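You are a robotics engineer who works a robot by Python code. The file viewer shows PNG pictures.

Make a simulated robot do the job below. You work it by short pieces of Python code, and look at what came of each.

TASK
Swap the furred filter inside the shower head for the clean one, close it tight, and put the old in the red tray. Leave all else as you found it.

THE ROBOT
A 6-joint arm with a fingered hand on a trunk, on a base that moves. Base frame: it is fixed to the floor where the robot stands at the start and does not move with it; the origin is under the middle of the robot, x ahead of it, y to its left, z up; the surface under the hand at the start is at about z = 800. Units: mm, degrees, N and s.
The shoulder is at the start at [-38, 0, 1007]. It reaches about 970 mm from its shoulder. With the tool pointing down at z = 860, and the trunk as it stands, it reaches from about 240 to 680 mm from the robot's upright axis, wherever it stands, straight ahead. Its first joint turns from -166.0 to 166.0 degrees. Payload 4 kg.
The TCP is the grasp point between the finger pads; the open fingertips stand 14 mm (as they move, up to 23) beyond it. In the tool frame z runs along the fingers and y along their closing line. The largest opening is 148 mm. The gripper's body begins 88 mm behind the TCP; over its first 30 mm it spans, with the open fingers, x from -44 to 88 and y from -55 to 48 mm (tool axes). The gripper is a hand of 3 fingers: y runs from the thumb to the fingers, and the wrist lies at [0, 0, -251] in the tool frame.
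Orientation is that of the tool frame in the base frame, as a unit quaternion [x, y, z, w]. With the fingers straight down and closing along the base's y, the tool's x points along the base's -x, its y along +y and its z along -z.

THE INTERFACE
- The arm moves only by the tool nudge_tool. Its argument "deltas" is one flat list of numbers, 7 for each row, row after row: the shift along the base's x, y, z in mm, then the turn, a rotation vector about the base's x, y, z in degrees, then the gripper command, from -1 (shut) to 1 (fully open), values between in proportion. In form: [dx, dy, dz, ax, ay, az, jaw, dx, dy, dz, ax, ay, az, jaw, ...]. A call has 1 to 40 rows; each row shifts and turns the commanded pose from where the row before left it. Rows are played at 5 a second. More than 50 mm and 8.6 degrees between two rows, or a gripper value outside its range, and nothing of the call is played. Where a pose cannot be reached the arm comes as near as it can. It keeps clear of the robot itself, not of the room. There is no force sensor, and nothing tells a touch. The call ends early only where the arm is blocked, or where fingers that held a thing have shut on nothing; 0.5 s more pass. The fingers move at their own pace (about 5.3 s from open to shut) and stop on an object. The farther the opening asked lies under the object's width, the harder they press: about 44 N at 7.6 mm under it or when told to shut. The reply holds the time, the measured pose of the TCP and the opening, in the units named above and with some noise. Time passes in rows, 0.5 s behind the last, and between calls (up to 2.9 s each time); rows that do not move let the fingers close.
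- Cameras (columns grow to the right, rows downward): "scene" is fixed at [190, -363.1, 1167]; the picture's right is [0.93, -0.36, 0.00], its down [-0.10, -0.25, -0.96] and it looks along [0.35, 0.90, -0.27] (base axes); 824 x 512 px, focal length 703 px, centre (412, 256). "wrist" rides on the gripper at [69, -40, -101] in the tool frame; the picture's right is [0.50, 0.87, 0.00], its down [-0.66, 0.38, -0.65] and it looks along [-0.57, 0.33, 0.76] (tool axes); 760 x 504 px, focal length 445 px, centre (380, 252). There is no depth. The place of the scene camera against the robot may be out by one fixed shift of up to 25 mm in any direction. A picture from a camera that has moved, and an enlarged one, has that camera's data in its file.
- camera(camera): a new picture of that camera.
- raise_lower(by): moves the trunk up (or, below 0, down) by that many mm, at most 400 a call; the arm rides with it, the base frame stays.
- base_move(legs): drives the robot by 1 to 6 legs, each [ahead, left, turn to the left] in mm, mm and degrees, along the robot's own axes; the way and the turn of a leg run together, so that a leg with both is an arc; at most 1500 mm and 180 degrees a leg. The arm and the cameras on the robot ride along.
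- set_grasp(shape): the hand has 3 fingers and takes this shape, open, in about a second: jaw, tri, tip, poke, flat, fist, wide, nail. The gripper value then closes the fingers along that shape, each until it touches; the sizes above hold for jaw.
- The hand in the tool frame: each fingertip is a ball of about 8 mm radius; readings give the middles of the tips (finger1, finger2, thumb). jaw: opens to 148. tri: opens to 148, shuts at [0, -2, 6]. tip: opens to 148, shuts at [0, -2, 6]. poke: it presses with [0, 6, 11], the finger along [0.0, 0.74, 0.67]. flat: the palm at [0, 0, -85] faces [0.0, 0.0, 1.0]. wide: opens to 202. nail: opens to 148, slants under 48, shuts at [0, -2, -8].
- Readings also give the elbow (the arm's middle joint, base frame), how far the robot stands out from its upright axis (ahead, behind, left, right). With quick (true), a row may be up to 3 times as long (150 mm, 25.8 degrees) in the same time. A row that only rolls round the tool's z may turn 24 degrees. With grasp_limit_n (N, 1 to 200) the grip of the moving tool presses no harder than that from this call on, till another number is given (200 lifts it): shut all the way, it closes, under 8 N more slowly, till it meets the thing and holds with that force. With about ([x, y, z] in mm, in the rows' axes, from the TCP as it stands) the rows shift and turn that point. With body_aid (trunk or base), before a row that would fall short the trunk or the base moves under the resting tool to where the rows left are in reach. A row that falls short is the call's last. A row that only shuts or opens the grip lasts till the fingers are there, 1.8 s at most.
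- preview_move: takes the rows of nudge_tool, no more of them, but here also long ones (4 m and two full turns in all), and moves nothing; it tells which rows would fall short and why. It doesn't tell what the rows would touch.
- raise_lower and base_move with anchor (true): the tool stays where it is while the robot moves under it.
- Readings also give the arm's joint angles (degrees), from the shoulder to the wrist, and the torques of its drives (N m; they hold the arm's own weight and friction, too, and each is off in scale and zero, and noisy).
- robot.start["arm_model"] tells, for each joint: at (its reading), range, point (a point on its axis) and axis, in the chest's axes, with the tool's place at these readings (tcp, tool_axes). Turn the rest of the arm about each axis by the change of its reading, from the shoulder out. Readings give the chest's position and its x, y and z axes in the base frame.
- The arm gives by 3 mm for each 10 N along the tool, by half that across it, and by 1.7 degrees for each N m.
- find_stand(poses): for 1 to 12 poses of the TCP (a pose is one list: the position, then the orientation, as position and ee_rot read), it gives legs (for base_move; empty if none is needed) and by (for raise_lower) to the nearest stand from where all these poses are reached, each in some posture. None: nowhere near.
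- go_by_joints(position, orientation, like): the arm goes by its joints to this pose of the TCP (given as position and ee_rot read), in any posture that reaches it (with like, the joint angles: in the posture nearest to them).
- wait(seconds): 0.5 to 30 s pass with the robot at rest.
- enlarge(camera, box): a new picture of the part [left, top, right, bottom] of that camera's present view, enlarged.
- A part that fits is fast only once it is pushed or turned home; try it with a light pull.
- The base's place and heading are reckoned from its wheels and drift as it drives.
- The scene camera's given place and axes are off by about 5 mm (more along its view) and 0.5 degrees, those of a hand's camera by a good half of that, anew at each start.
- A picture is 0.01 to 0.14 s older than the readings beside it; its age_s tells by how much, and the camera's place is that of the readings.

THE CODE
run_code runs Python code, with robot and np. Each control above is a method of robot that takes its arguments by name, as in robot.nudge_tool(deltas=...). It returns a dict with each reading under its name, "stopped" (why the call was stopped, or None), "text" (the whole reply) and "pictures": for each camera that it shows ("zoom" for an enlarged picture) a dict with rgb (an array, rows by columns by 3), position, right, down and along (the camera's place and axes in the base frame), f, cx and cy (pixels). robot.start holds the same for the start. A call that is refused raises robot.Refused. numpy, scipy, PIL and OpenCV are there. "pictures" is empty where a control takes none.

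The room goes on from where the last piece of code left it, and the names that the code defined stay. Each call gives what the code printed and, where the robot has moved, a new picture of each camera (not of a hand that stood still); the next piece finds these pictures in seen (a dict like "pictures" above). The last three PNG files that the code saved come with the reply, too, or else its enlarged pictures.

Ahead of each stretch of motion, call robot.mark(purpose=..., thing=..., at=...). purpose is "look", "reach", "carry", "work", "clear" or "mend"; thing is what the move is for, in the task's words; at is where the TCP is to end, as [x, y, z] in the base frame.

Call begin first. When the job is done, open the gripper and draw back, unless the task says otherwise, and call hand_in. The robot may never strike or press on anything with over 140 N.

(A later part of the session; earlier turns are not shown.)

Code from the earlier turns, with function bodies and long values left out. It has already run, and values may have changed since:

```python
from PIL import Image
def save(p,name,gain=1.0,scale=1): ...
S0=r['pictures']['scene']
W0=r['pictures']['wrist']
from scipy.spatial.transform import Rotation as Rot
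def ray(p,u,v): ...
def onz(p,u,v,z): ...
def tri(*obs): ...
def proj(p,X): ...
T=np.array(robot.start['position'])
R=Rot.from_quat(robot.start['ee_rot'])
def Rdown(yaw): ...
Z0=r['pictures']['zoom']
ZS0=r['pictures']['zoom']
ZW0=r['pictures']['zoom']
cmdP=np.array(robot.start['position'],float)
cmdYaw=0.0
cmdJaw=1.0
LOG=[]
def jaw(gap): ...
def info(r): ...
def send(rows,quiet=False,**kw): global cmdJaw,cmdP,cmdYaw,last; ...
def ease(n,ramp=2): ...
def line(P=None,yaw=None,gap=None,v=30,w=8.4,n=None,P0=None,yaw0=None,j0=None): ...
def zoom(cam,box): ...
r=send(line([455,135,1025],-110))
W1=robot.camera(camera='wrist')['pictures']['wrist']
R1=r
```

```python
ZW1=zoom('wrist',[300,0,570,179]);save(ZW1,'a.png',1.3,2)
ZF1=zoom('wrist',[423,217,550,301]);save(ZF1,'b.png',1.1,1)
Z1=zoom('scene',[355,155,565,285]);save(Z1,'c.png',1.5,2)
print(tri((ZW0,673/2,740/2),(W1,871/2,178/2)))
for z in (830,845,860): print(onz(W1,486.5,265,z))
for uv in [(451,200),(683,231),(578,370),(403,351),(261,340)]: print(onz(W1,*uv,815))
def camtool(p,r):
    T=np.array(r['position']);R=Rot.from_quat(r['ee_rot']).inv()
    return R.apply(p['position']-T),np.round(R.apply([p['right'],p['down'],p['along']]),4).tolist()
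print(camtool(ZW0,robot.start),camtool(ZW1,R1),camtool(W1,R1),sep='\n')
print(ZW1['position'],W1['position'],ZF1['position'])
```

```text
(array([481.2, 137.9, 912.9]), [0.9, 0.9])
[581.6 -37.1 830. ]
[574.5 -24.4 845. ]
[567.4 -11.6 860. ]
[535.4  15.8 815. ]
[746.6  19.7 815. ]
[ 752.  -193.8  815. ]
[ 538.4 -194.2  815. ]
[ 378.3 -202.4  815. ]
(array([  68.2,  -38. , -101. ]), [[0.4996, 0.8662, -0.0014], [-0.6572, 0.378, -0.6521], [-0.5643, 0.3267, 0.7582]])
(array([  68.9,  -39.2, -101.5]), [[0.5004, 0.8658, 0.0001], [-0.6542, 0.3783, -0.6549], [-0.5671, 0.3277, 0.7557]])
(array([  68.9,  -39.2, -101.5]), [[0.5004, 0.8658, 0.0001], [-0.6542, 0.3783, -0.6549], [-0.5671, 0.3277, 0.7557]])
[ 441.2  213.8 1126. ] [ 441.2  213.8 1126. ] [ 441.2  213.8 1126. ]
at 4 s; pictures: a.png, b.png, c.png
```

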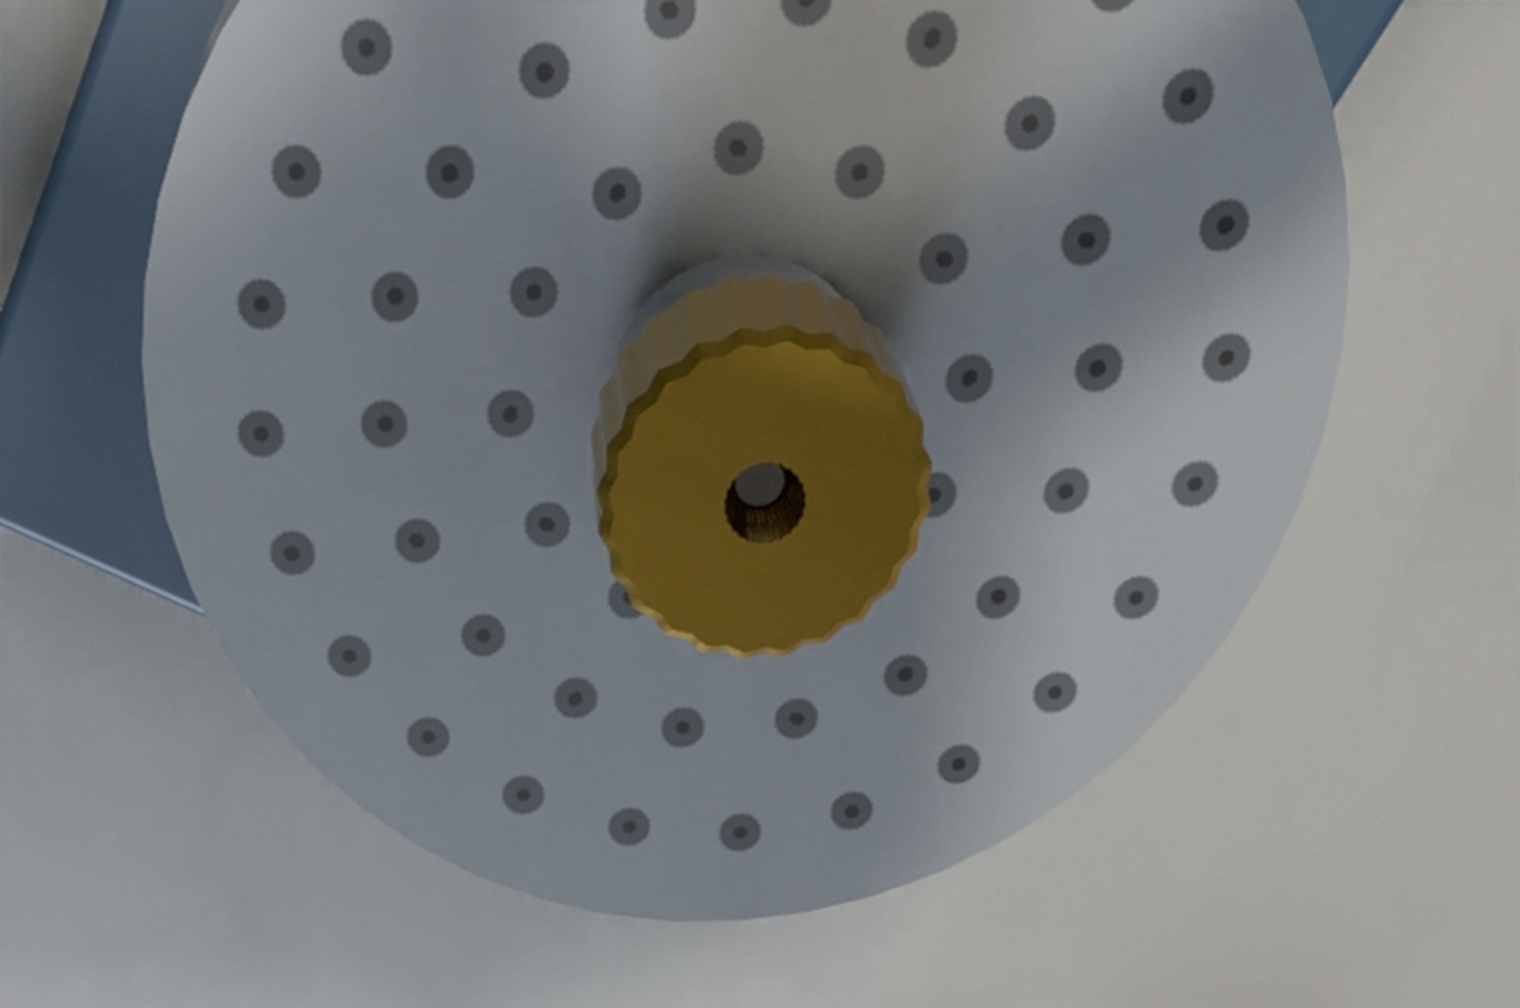

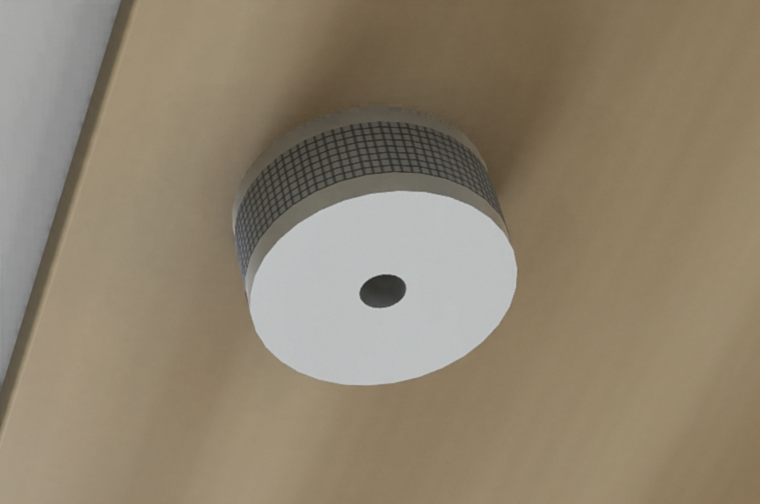

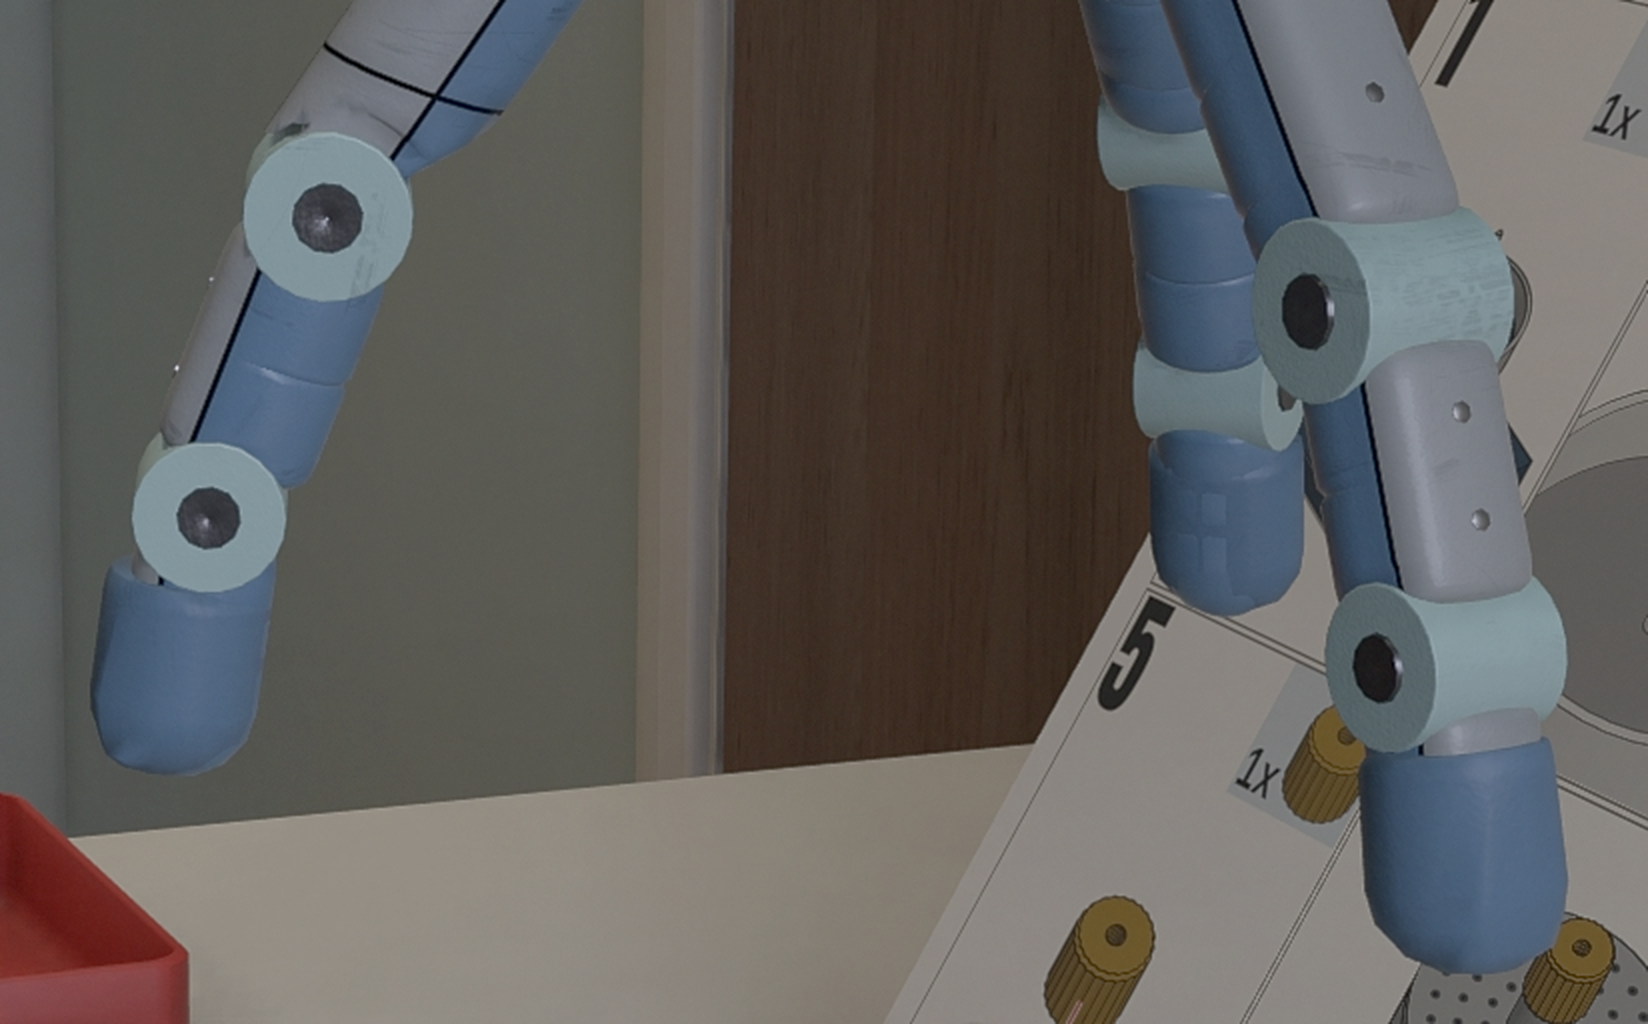

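```python
robot.mark(purpose='reach',thing='brass nut of the shower head',at=[481,138,912])
r=send(line([481,138,948],-238,gap=56))
R2=r
W2=robot.camera(camera='wrist')['pictures']['wrist']
ZW2=zoom('wrist',[170,0,590,279]);save(ZW2,'a.png',1.3,2)
Z2=zoom('scene',[400,260,610,390]);save(Z2,'b.png',1.5,2)
print(camtool(W2,R2))
```

```text
t 7.7 stop None | cmd [481. 138. 948.] -238.0 | pos [479.9 138.1 946.7] roterr [0.0, 0.0, 0.1] gap 55.5
   tips [[31.2, 18.0, 6.0], [-31.0, 18.0, 6.9], [0.2, -36.4, 6.1]] centre [480.1 138.1 940.4]
   q [-16.3, 17.5, 0.0, 88.5, -3.6, 63.5, 165.6] tau [-1.45, -16.72, -0.64, -7.52, -0.06, -0.02, 0.03]
(array([  68.6,  -39.1, -102.3]), [[0.4985, 0.8668, -0.0019], [-0.6567, 0.3762, -0.6536], [-0.5658, 0.327, 0.7569]])
at 8 s; pictures: scene, wrist, a.png, b.png
```

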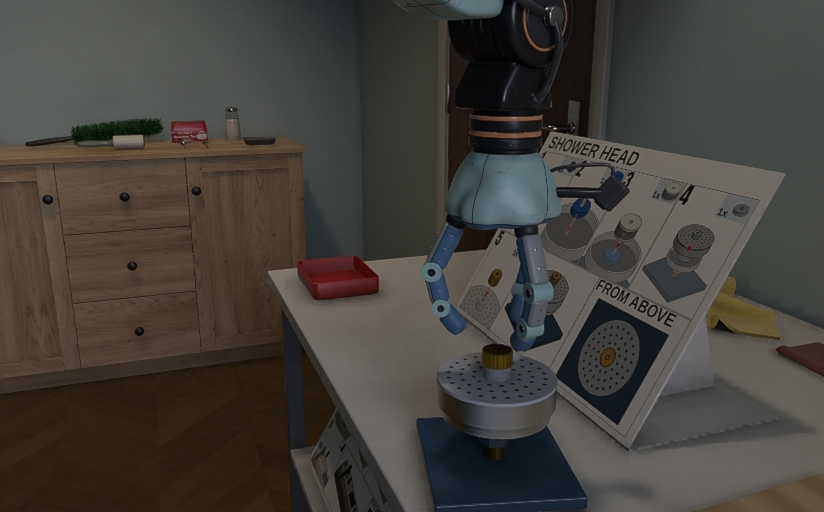

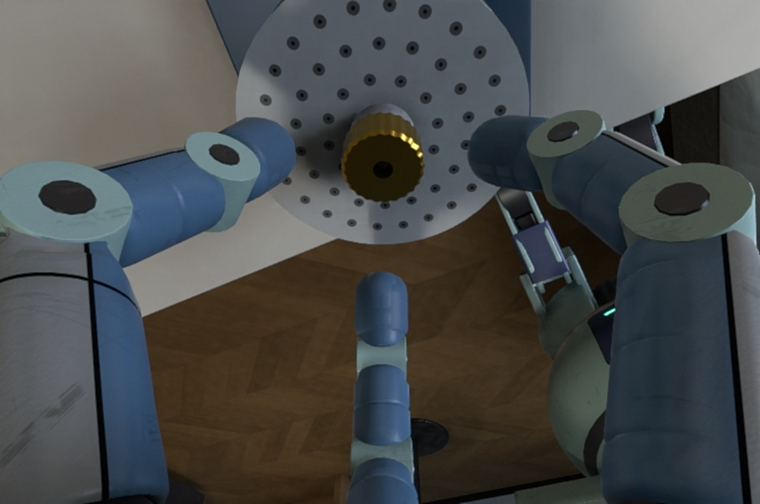

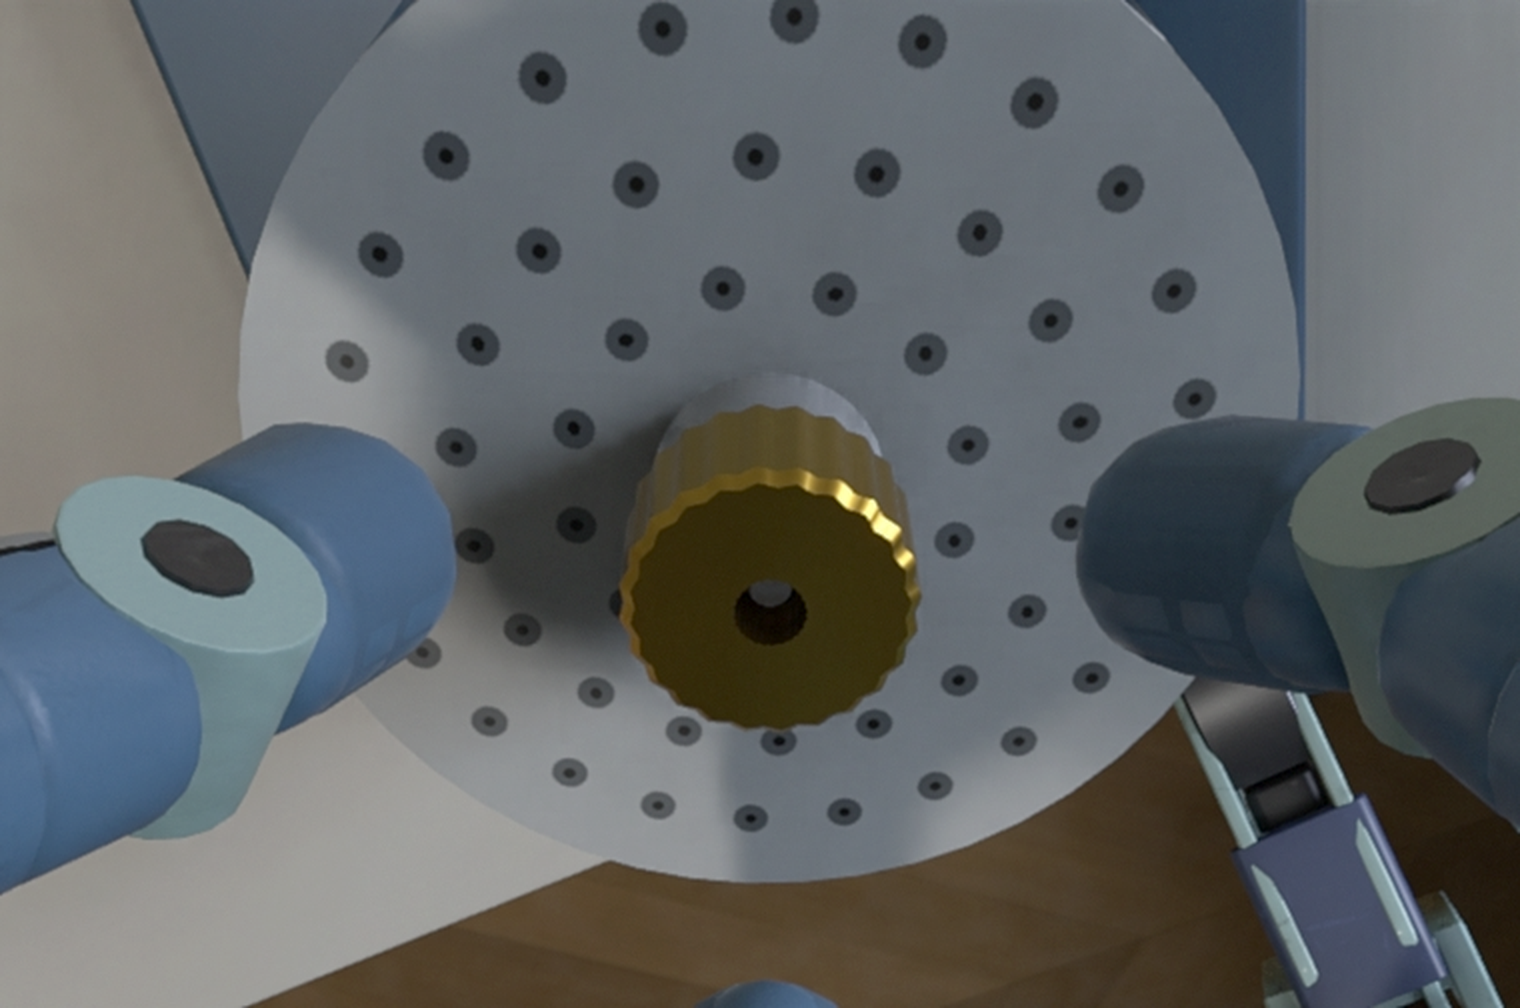

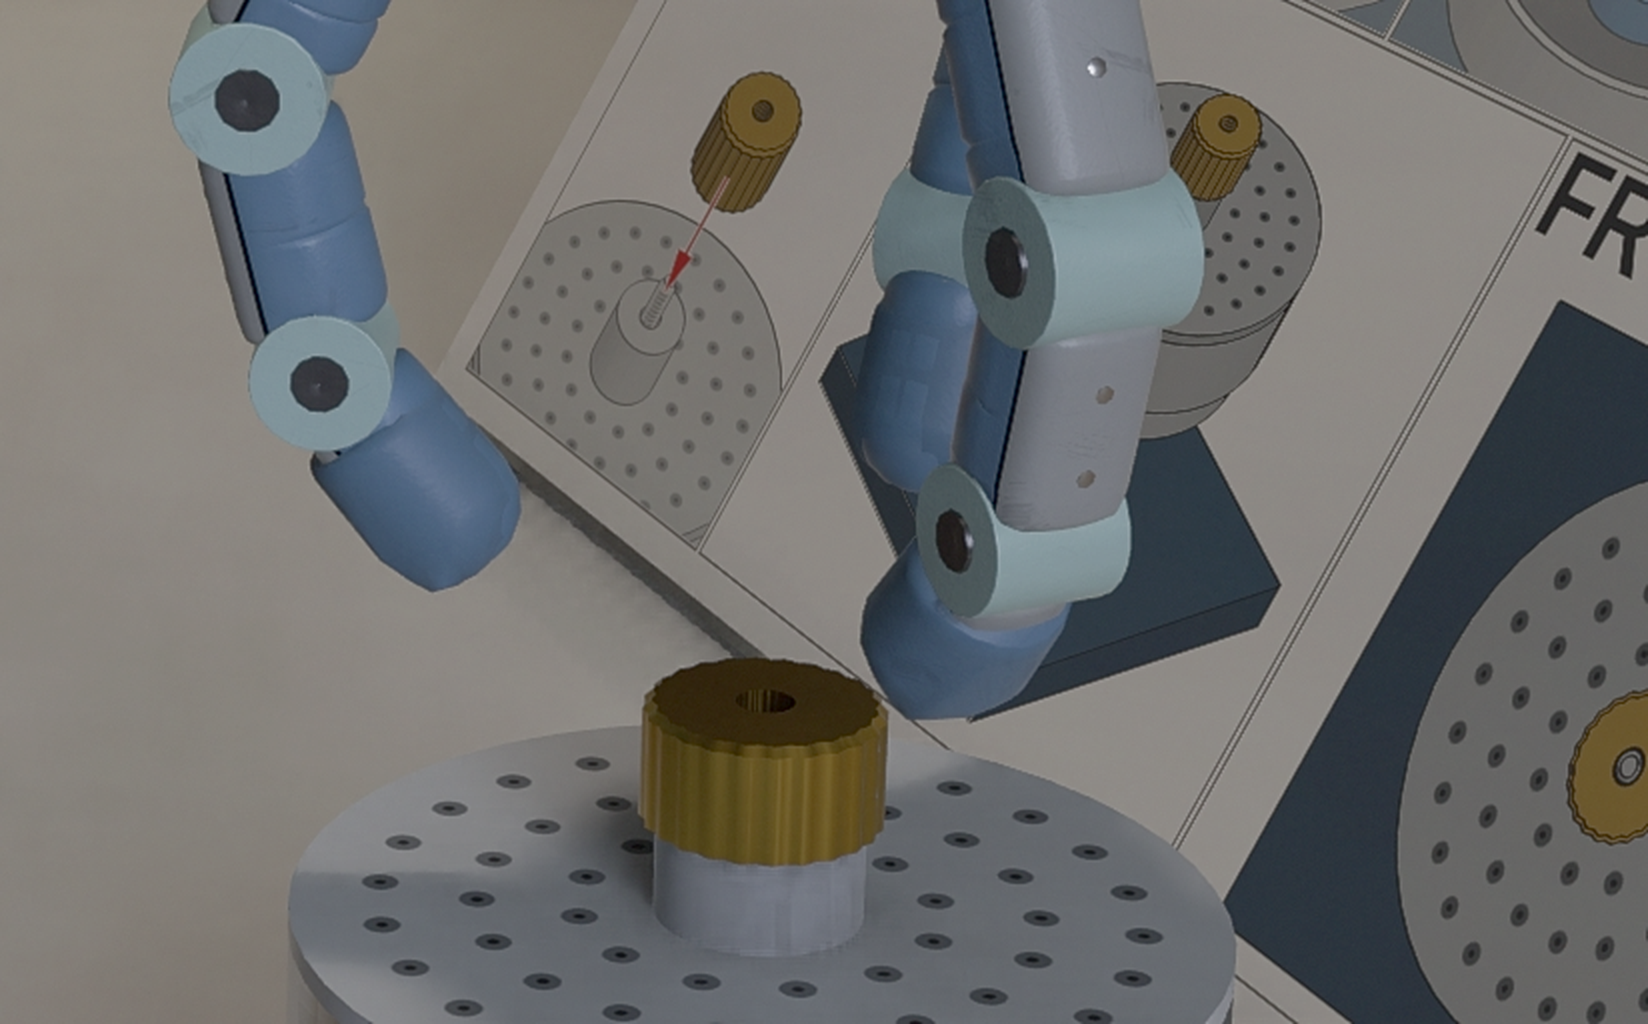

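```python
import cv2
from scipy import ndimage as ndi
from scipy.optimize import least_squares
from PIL import ImageDraw
def holes(p,amin=60,amax=1500):
    g=cv2.GaussianBlur(p['rgb'].astype(np.float32).mean(2),(0,0),1)
    bg=cv2.morphologyEx(g,cv2.MORPH_CLOSE,cv2.getStructuringElement(cv2.MORPH_ELLIPSE,(37,37)))
    m=g/bg<0.80
    lab,n=ndi.label(m);out=[]
    for i,sl in enumerate(ndi.find_objects(lab)):
        mm=lab[sl]==i+1;a=mm.sum()
        if a<amin or a>amax: continue
        if sl[0].start==0 or sl[1].start==0 or sl[0].stop==g.shape[0] or sl[1].stop==g.shape[1]: continue
        ys,xs=np.nonzero(mm);c=np.cov(xs,ys);ae=4*np.pi*np.sqrt(max(np.linalg.det(c),1e-9))
        ev=np.linalg.eigvalsh(c)
        col=p['rgb'][sl][mm].mean(0)
        if a/ae<0.985 or ev[1]/ev[0]>9 or col[0]-col[2]>15: continue
        out.append((xs.mean()+sl[1].start+.5,ys.mean()+sl[0].start+.5))
    return np.array(out)
views=[ZW0,ZW1,ZW2,ZS0]
H=[holes(p) for p in views]
nuttop=[(673/2,740/2),(765/2,503/2),(771/2,611.5/2),(854/2,224/2)]
print(tri(*[(p,*uv) for p,uv in zip(views[:3],nuttop)]))
for p,h in zip(views,H):
    X=np.array([onz(p,*uv,885) for uv in h])
    # ring centre
    c=X.mean(0)[:2]
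    def f(x):
        rr=np.linalg.norm(X[:,:2]-x[:2],axis=1);return np.min(np.abs(rr[:,None]-x[2]*np.array([.47,.735,1])),1)
    best=min((least_squares(f,[c[0]+dx,c[1]+dy,41],loss='cauchy',f_scale=.5) for dx in(-10,-5,0,5,10) for dy in (-10,-5,0,5,10)),key=lambda s:s.cost)
    d=X[:,:2]-best.x[:2];rr=np.linalg.norm(d,axis=1);an=np.degrees(np.arctan2(d[:,1],d[:,0]))
    print(len(h),best.x)
    for k,(q,n) in enumerate(zip([.47,.735,1],[12,18,24])):
        s=abs(rr-q*best.x[2])<2;print('  ',rr[s].mean().round(2),np.sort(an[s]))
```

```text
(array([480.3, 137.6, 914.2]), [0.5, 1.6, 1.3])
47 [483.  137.1  45. ]
   21.39 [-165.7 -135.2 -105.3  -75.6   74.2  104.   134.3  164.3]
   33.2 [-165.6 -145.4 -125.4 -105.5  -85.6  -65.5  -45.6   34.4   54.4   74.3
   94.2  114.2  134.3  154.2  174.5]
   44.97 [-165.6 -150.5 -135.5 -120.5 -105.5  -90.4  -75.6  -60.6  -45.6  -30.6
  -15.6   -0.5   14.4   29.4   44.4   59.3   74.4   89.4  104.3  119.2
  134.3  149.2  164.3  179.4]
42 [481.2 138.2  45.3]
   21.46 [-165.6 -135.3   14.1   44.3   74.2  104.3  134.7  164.5]
   33.38 [-165.5 -145.4 -125.4 -105.5  -85.6  -65.6  -45.6  -25.8   -5.6   14.3
   34.3   54.4   74.3  134.5  154.4  174.6]
   45.2 [-165.5 -150.5 -135.5 -120.6 -105.5  -90.5  -75.6  -60.6  -45.6  -30.7
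  -15.6   -0.6   14.3   29.3   44.3  149.4  164.5  179.6]
42 [478.3 137.2  46.1]
   21.88 [-135.7 -105.9  -76.   -45.6  -15.6   14.4   44.7   74.5]
   33.98 [-165.7 -145.6 -105.8  -85.9  -65.8  -45.7  -25.8   -5.5   14.5   34.5
   54.6   74.5   94.3  114.3  134.4  154.3  174.4]
   46.02 [-165.7 -150.7 -105.7  -90.7  -75.8  -60.7  -45.7   -0.6   14.4   29.4
   44.4  104.4  119.4  134.4  149.4  164.3  179.4]
46 [482.3 169.9  45.4]
   21.55 [-165.7 -135.3 -105.7  -75.9  -45.6  -15.6   14.3  104.   134.1  164.2]
   33.43 [-165.6 -145.5 -125.5 -105.7  -85.9  -65.9  -45.8  -25.8   -5.5   14.5
   94.   114.   134.   154.1  174.4]
   45.26 [-165.6 -150.5 -135.5 -120.6 -105.7  -90.7  -75.8  -60.8  -45.8  -30.8
  -15.6   -0.5   14.5   29.6   89.2  104.   119.   134.1  149.1  164.2
  179.4]
at 8 s; pictures: none, as the robot has not moved
```

```python
def fixcam(p,e):
    A=np.array([p['right'],p['down'],p['along']],float).T
    A=Rot.from_matrix(A).as_matrix()
    B=A@Rot.from_rotvec(np.radians(e[3:6])).as_matrix()
    q=dict(p);q['position']=np.array(p['position'])+A@e[:3];q['right'],q['down'],q['along']=B.T
    return q
def pattern(Ro,q1,q2,ph):
    out=[]
    for q,n in zip((q1,q2,1),(12,18,24)):
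        a=np.radians(ph+np.arange(n)*360/n);out.append(np.c_[q*Ro*np.cos(a),q*Ro*np.sin(a),0*a])
    return np.vstack(out)
cs=[(483,137.1,45),(481.2,138.2,45.3),(478.3,137.2,46.1),(482.3,169.9,45.4)]
IDX=[]
for p,h,c in zip(views,H,cs):
    X=np.array([onz(p,*uv,885) for uv in h]);P=pattern(c[2],.475,.738,14.3)+[c[0],c[1],885]
    IDX.append(np.linalg.norm(X[:,None]-P[None],axis=2).argmin(1))
def res(x,show=False):
    C=x[:3];P=pattern(*x[3:7])+C;ew=x[7:13];es=x[13:19];nt=C+x[19:22];out=[]
    for i,(p,h,ix) in enumerate(zip(views,H,IDX)):
        q=fixcam(p,ew+x[22+6*i:28+6*i]) if i<3 else fixcam(p,es)
        e=(proj(q,P[ix])-h).ravel();e2=proj(q,nt)-nuttop[i]
        if show: print(i,e.std(),e2)
        out+= [e/0.4,e2/0.5]
    out+=[ew/[3,3,4,.3,.3,.3],es/[15,15,15,.5,.5,.5],x[22:]/np.tile([.3,.3,.3,.08,.08,.08],3)]
    return np.concatenate(out)
x0=np.r_[480,137.6,887,44.8,.475,.738,14.3,np.zeros(12),0,0,28,np.zeros(18)]
s=least_squares(res,x0);res(s.x,True);sd=np.sqrt(np.diag(np.linalg.inv(s.jac.T@s.jac)))
with np.printoptions(precision=2):
    for n,sl in dict(C=slice(0,3),pat=slice(3,7),ew=slice(7,13),es=slice(13,19),nut=slice(19,22),rest=slice(22,40)).items(): print(n,s.x[sl],sd[sl])
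EW=s.x[7:13].copy();ES=s.x[13:19].copy();C0=s.x[:3].copy();PAT=s.x[3:7].copy()
def circ(c,r,n=90):
    a=np.linspace(0,2*np.pi,n);return np.array(c)+np.c_[r*np.cos(a),r*np.sin(a),0*a]
def overlay(p,curves,name,gain=1.4,scale=2,balls=()):
    a=np.clip(255*(p['rgb']/255.)**(1/gain),0,255).astype(np.uint8);im=Image.fromarray(a);im=im.resize((int(im.width*scale),int(im.height*scale)),Image.LANCZOS);d=ImageDraw.Draw(im)
    for X in curves:
        for u,v in proj(p,X)*scale: d.ellipse([u-1,v-1,u+1,v+1],fill=(255,0,0))
    for X,rr in balls:
        u,v=proj(p,X)*scale;k=rr*p['f']/((X-p['position'])@p['along'])*scale;d.ellipse([u-k,v-k,u+k,v+k],outline=(0,255,0))
    im.save(name)
def tipsW(r): return np.array(r['position'])+Rot.from_quat(r['ee_rot']).apply(r['fingertips'])
overlay(fixcam(Z2,ES),[circ(C0,55),circ(C0,12),circ(C0+[0,0,28],13),circ(C0+[0,0,13],14)],'a.png',balls=[(t,8) for t in tipsW(R2)])
overlay(fixcam(W2,EW),[circ(C0,55),circ(C0,12),circ(C0+[0,0,28],13),circ(C0+[0,0,13],14)],'b.png',balls=[(t,8) for t in tipsW(R2)])
```

```text
0 0.1682317838243387 [-0.   0.4]
1 0.22562794394662516 [0.  0.2]
2 0.20539043746048521 [-0.2  0.7]
3 0.19520044075992868 [0.2 0.6]
C [479.62 137.67 893.82] [0.27 0.26 3.44]
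pat [43.37  0.48  0.74 14.07] [0.15 0.   0.   0.19]
ew [-0.41  1.88  2.69 -0.08 -0.22  0.22] [0.42 2.22 2.58 0.06 0.13 0.15]
es [ 8.72  2.2  -5.7  -0.18  0.33  0.03] [1.94 3.28 2.21 0.03 0.18 0.05]
nut [ 0.01 -0.01 25.53] [0.05 0.05 0.11]
rest [-0.08 -0.05 -0.18 -0.04 -0.03 -0.02  0.17 -0.04  0.1   0.05  0.01  0.05
 -0.1   0.1   0.1  -0.01  0.   -0.01] [0.28 0.26 0.26 0.06 0.06 0.05 0.28 0.27 0.22 0.06 0.06 0.05 0.28 0.29
 0.25 0.06 0.06 0.05]
at 8 s; pictures: a.png, b.png
```

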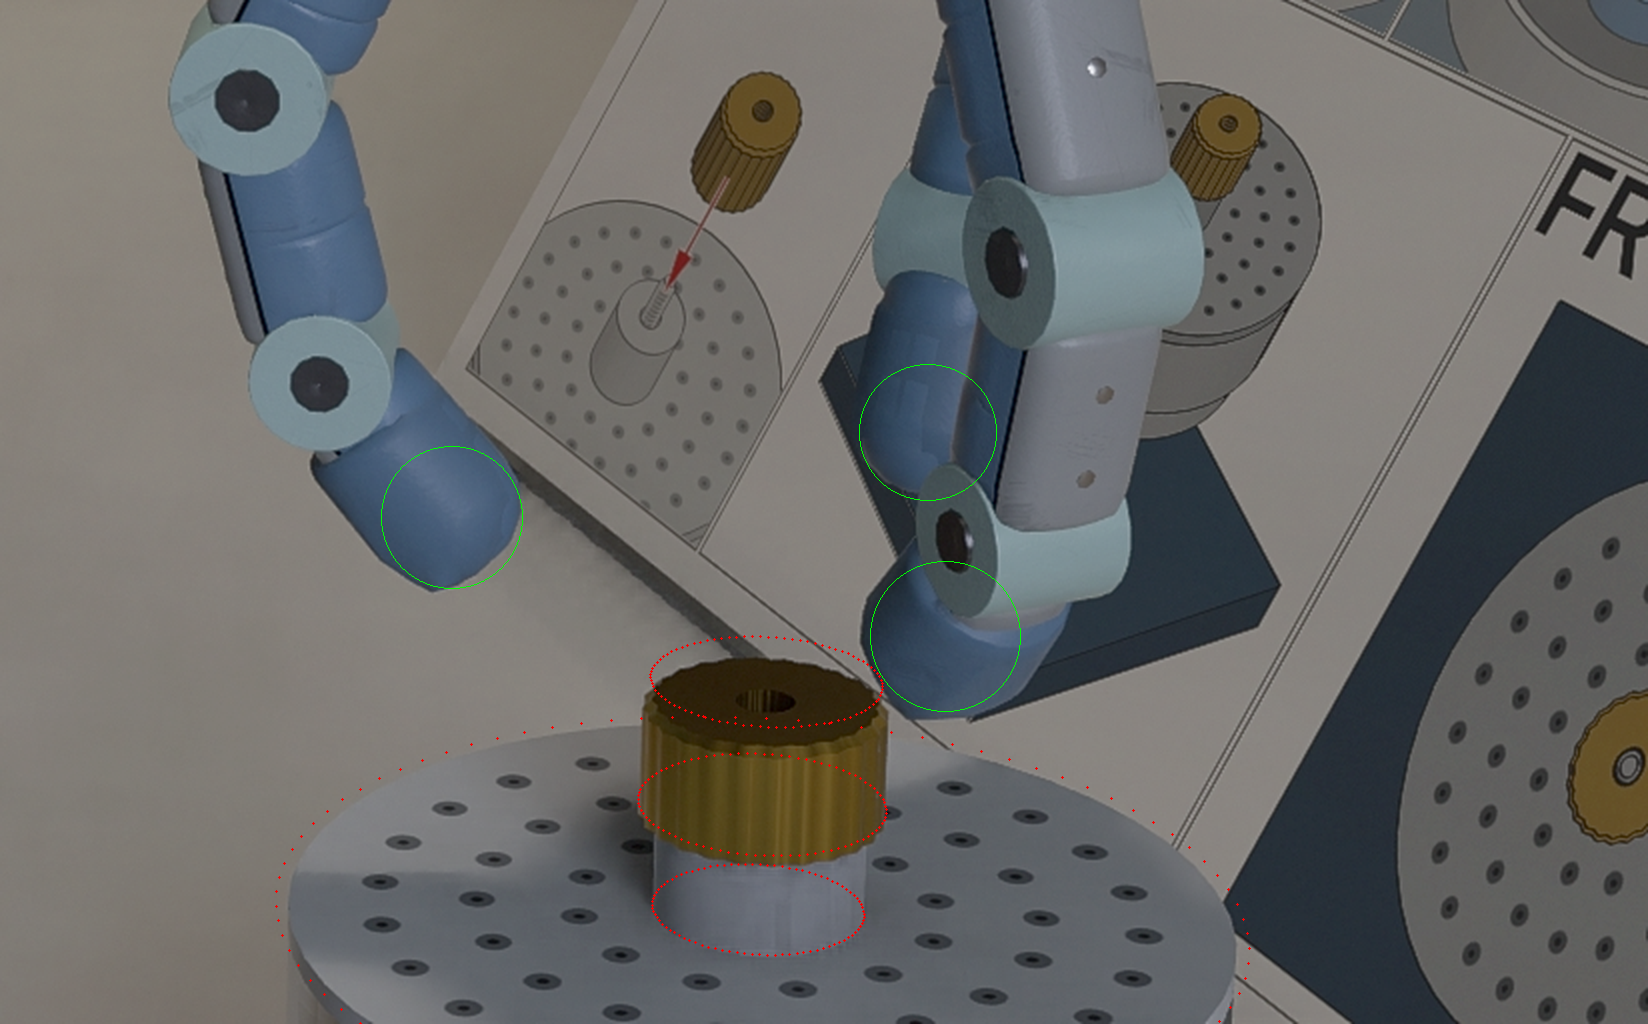

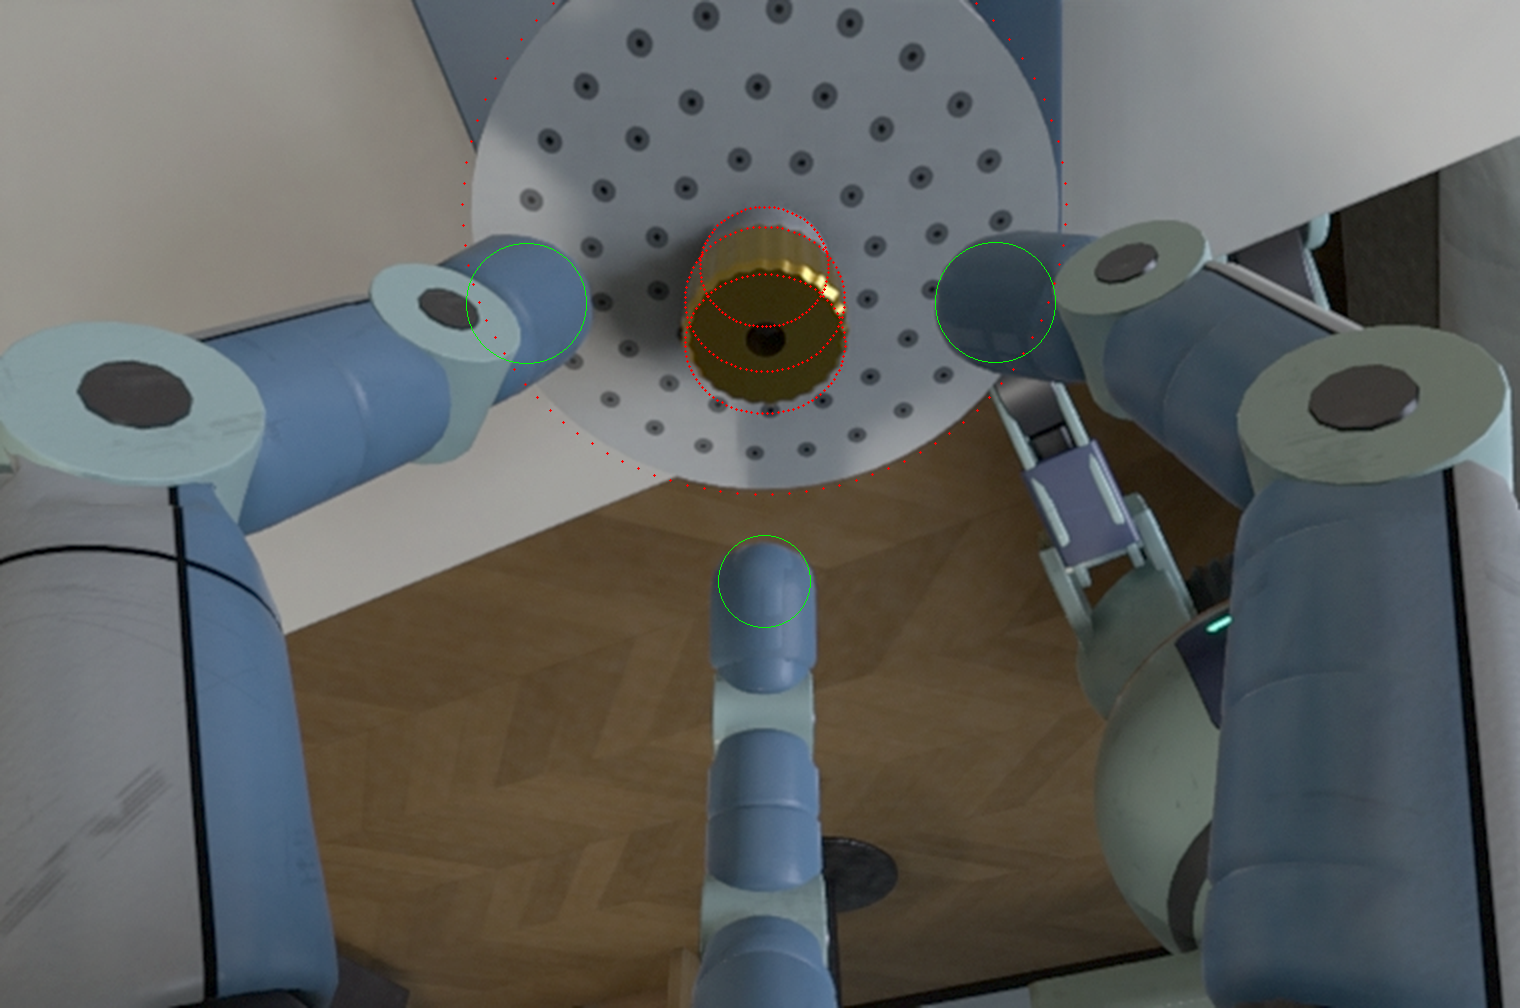

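```python
print('rod top',tri((fixcam(ZW1,EW),760/2,483/2),(fixcam(ZW2,EW),770/2,587/2)))
def hold(n=1,gap=None):
    j=cmdJaw if gap is None else jaw(gap);return [[0,0,0,0,0,0,j]]*n
def Sz(box): return fixcam(zoom('scene',box),ES)
def Wz(box=None): return fixcam(zoom('wrist',box) if box else robot.camera(camera='wrist')['pictures']['wrist'],EW)
robot.mark(purpose='reach',thing='brass nut of the shower head',at=[480,137.6,919])
r=send(line([480.7,137.5,919.8],gap=40,v=12)+hold(2,0))
Z3=Sz([430,305,570,392]);overlay(Z3,[circ(C0+[0,0,25.5],3.3,20)],'a.png',balls=[(t,8) for t in tipsW(r)])
W3=Wz([250,130,510,302]);overlay(W3,[circ(C0+[0,0,25.5],3.3,20)],'b.png',scale=1,balls=[(t,8) for t in tipsW(r)])
```

```text
rod top (array([479.6, 137.4, 914.5]), [0.2, 0.2])
t 10.2 stop None | cmd [480.7 137.5 919.8] -238.0 | pos [482.  137.6 917.8] roterr [0.0, 0.0, 0.0] gap 21.1
   tips [[14.8, 10.1, 5.1], [-16.5, 10.7, 5.4], [0.0, -15.9, 6.1]] centre [480.3 137.2 912.3]
   q [-16.0, 19.4, 0.0, 90.6, -3.6, 59.4, 165.6] tau [-1.47, -18.01, -0.68, -7.26, -0.25, 0.62, 0.0]
at 10 s; pictures: scene, wrist, a.png, b.png
```

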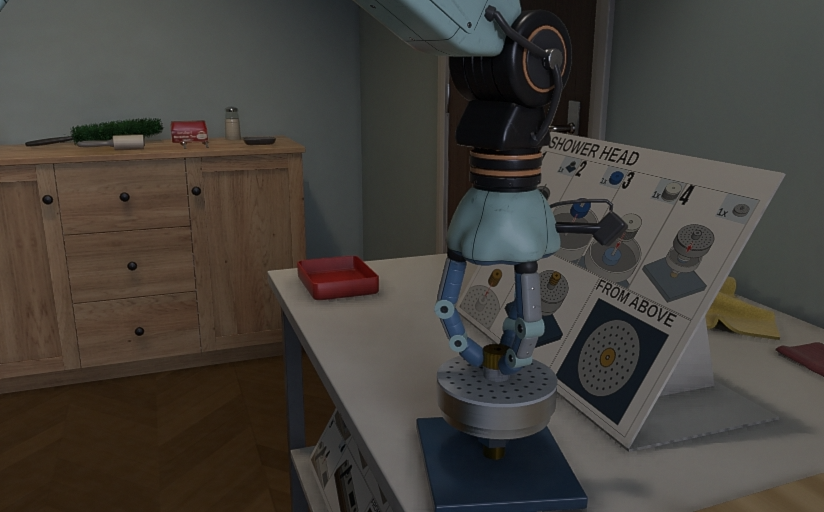

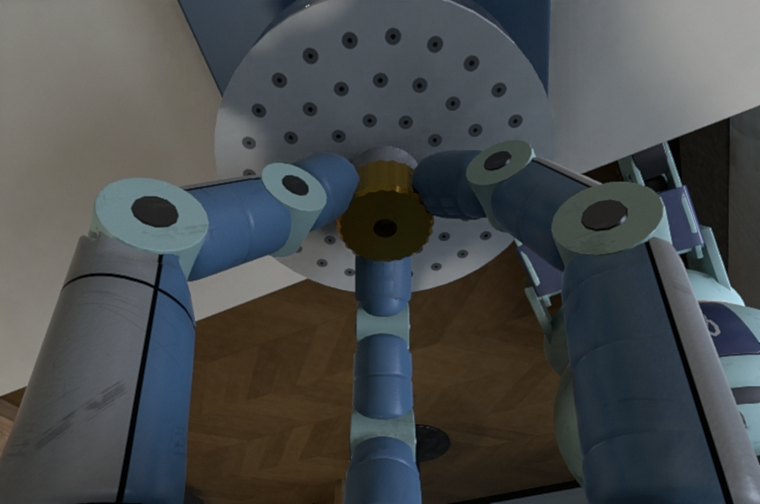

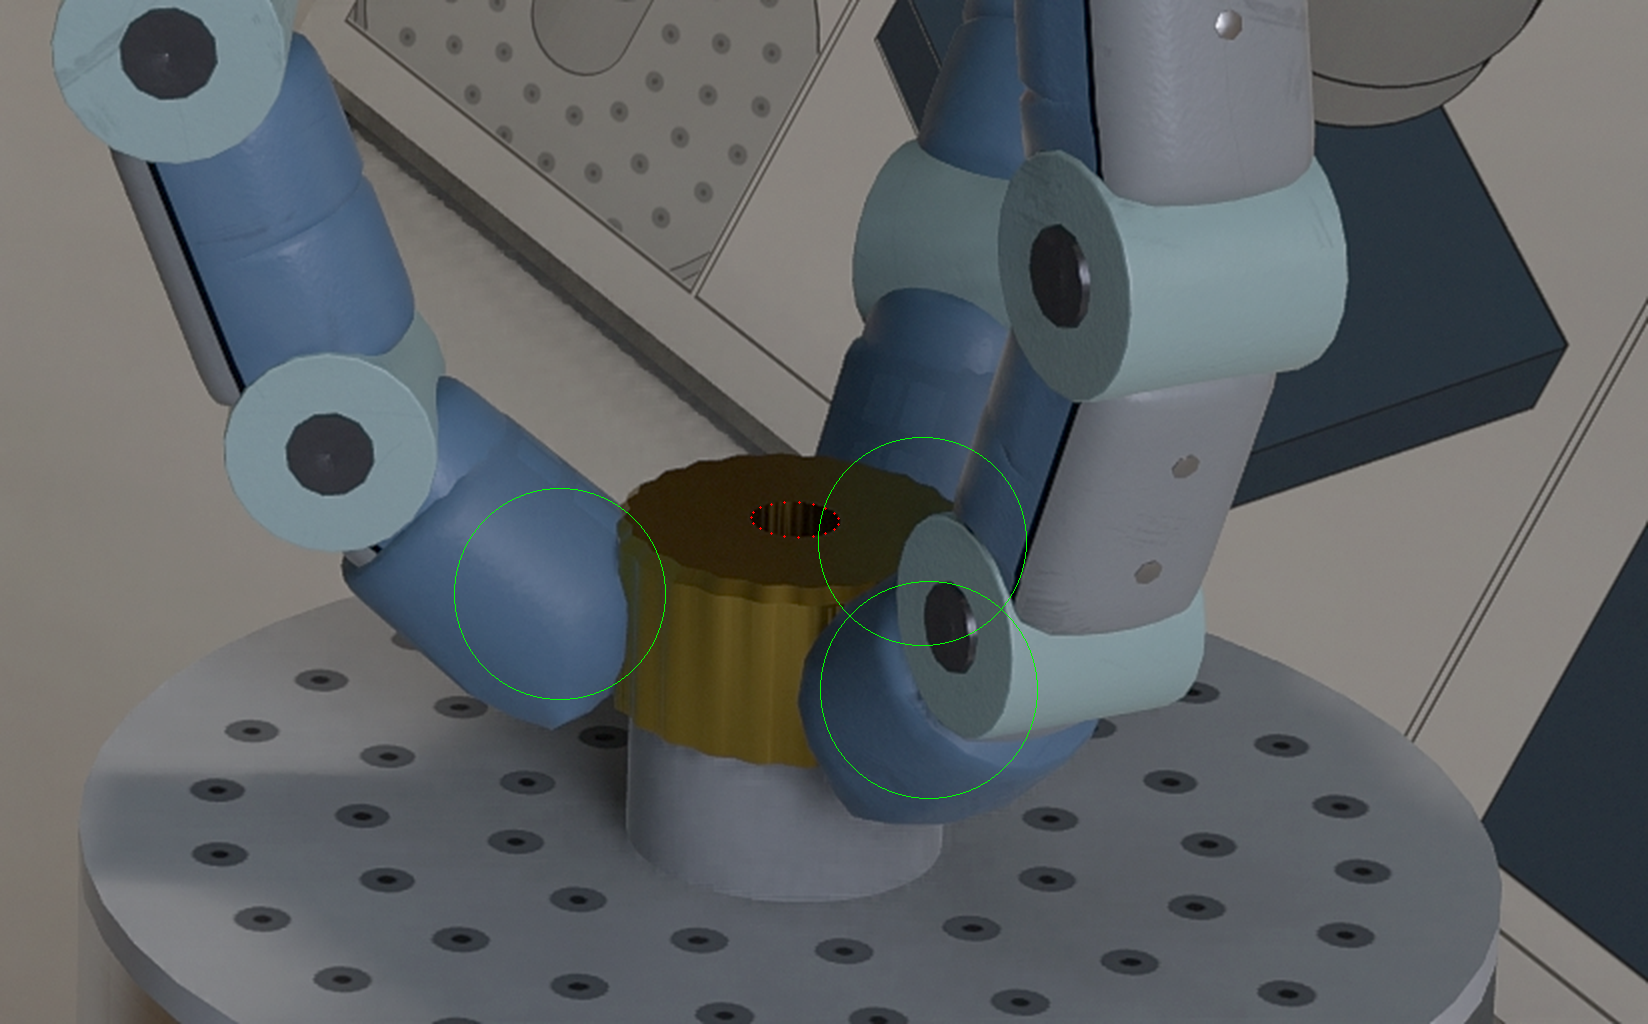

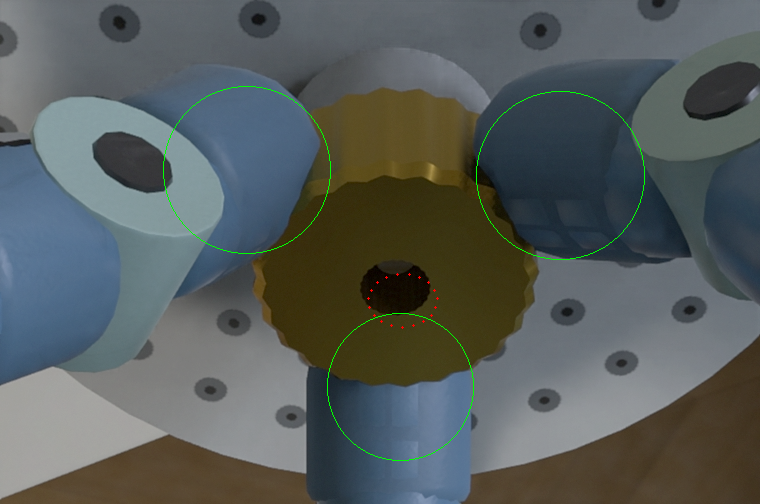

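```python
robot.mark(purpose='work',thing='brass nut (unscrew)',at=[480,137.6,920])
r=send(line(yaw=-178,w=12))
Z4=Sz([430,305,570,392]);overlay(Z4,[circ(C0+[0,0,25.5],3.3,20),pattern(*PAT)+C0],'a.png',balls=[(t,8) for t in tipsW(r)])
W4=Wz([250,130,510,302]);overlay(W4,[circ(C0+[0,0,25.5],3.3,20),pattern(*PAT)+C0],'b.png',scale=1,balls=[(t,8) for t in tipsW(r)])
```

```text
t 12.0 stop None | cmd [480.7 137.5 919.8] -178.0 | pos [481.5 137.4 917.6] roterr [-0.0, 0.11, 0.29] gap 21.1
   tips [[14.8, 10.1, 5.1], [-16.5, 10.7, 5.4], [0.0, -15.9, 6.1]] centre [481.  135.7 912.1]
   q [-16.1, 19.2, 0.0, 90.8, -3.5, 59.3, 105.3] tau [-0.1, -19.68, -0.59, -8.98, -0.82, -0.02, -0.08]
at 12 s; pictures: scene, wrist, a.png, b.png
```

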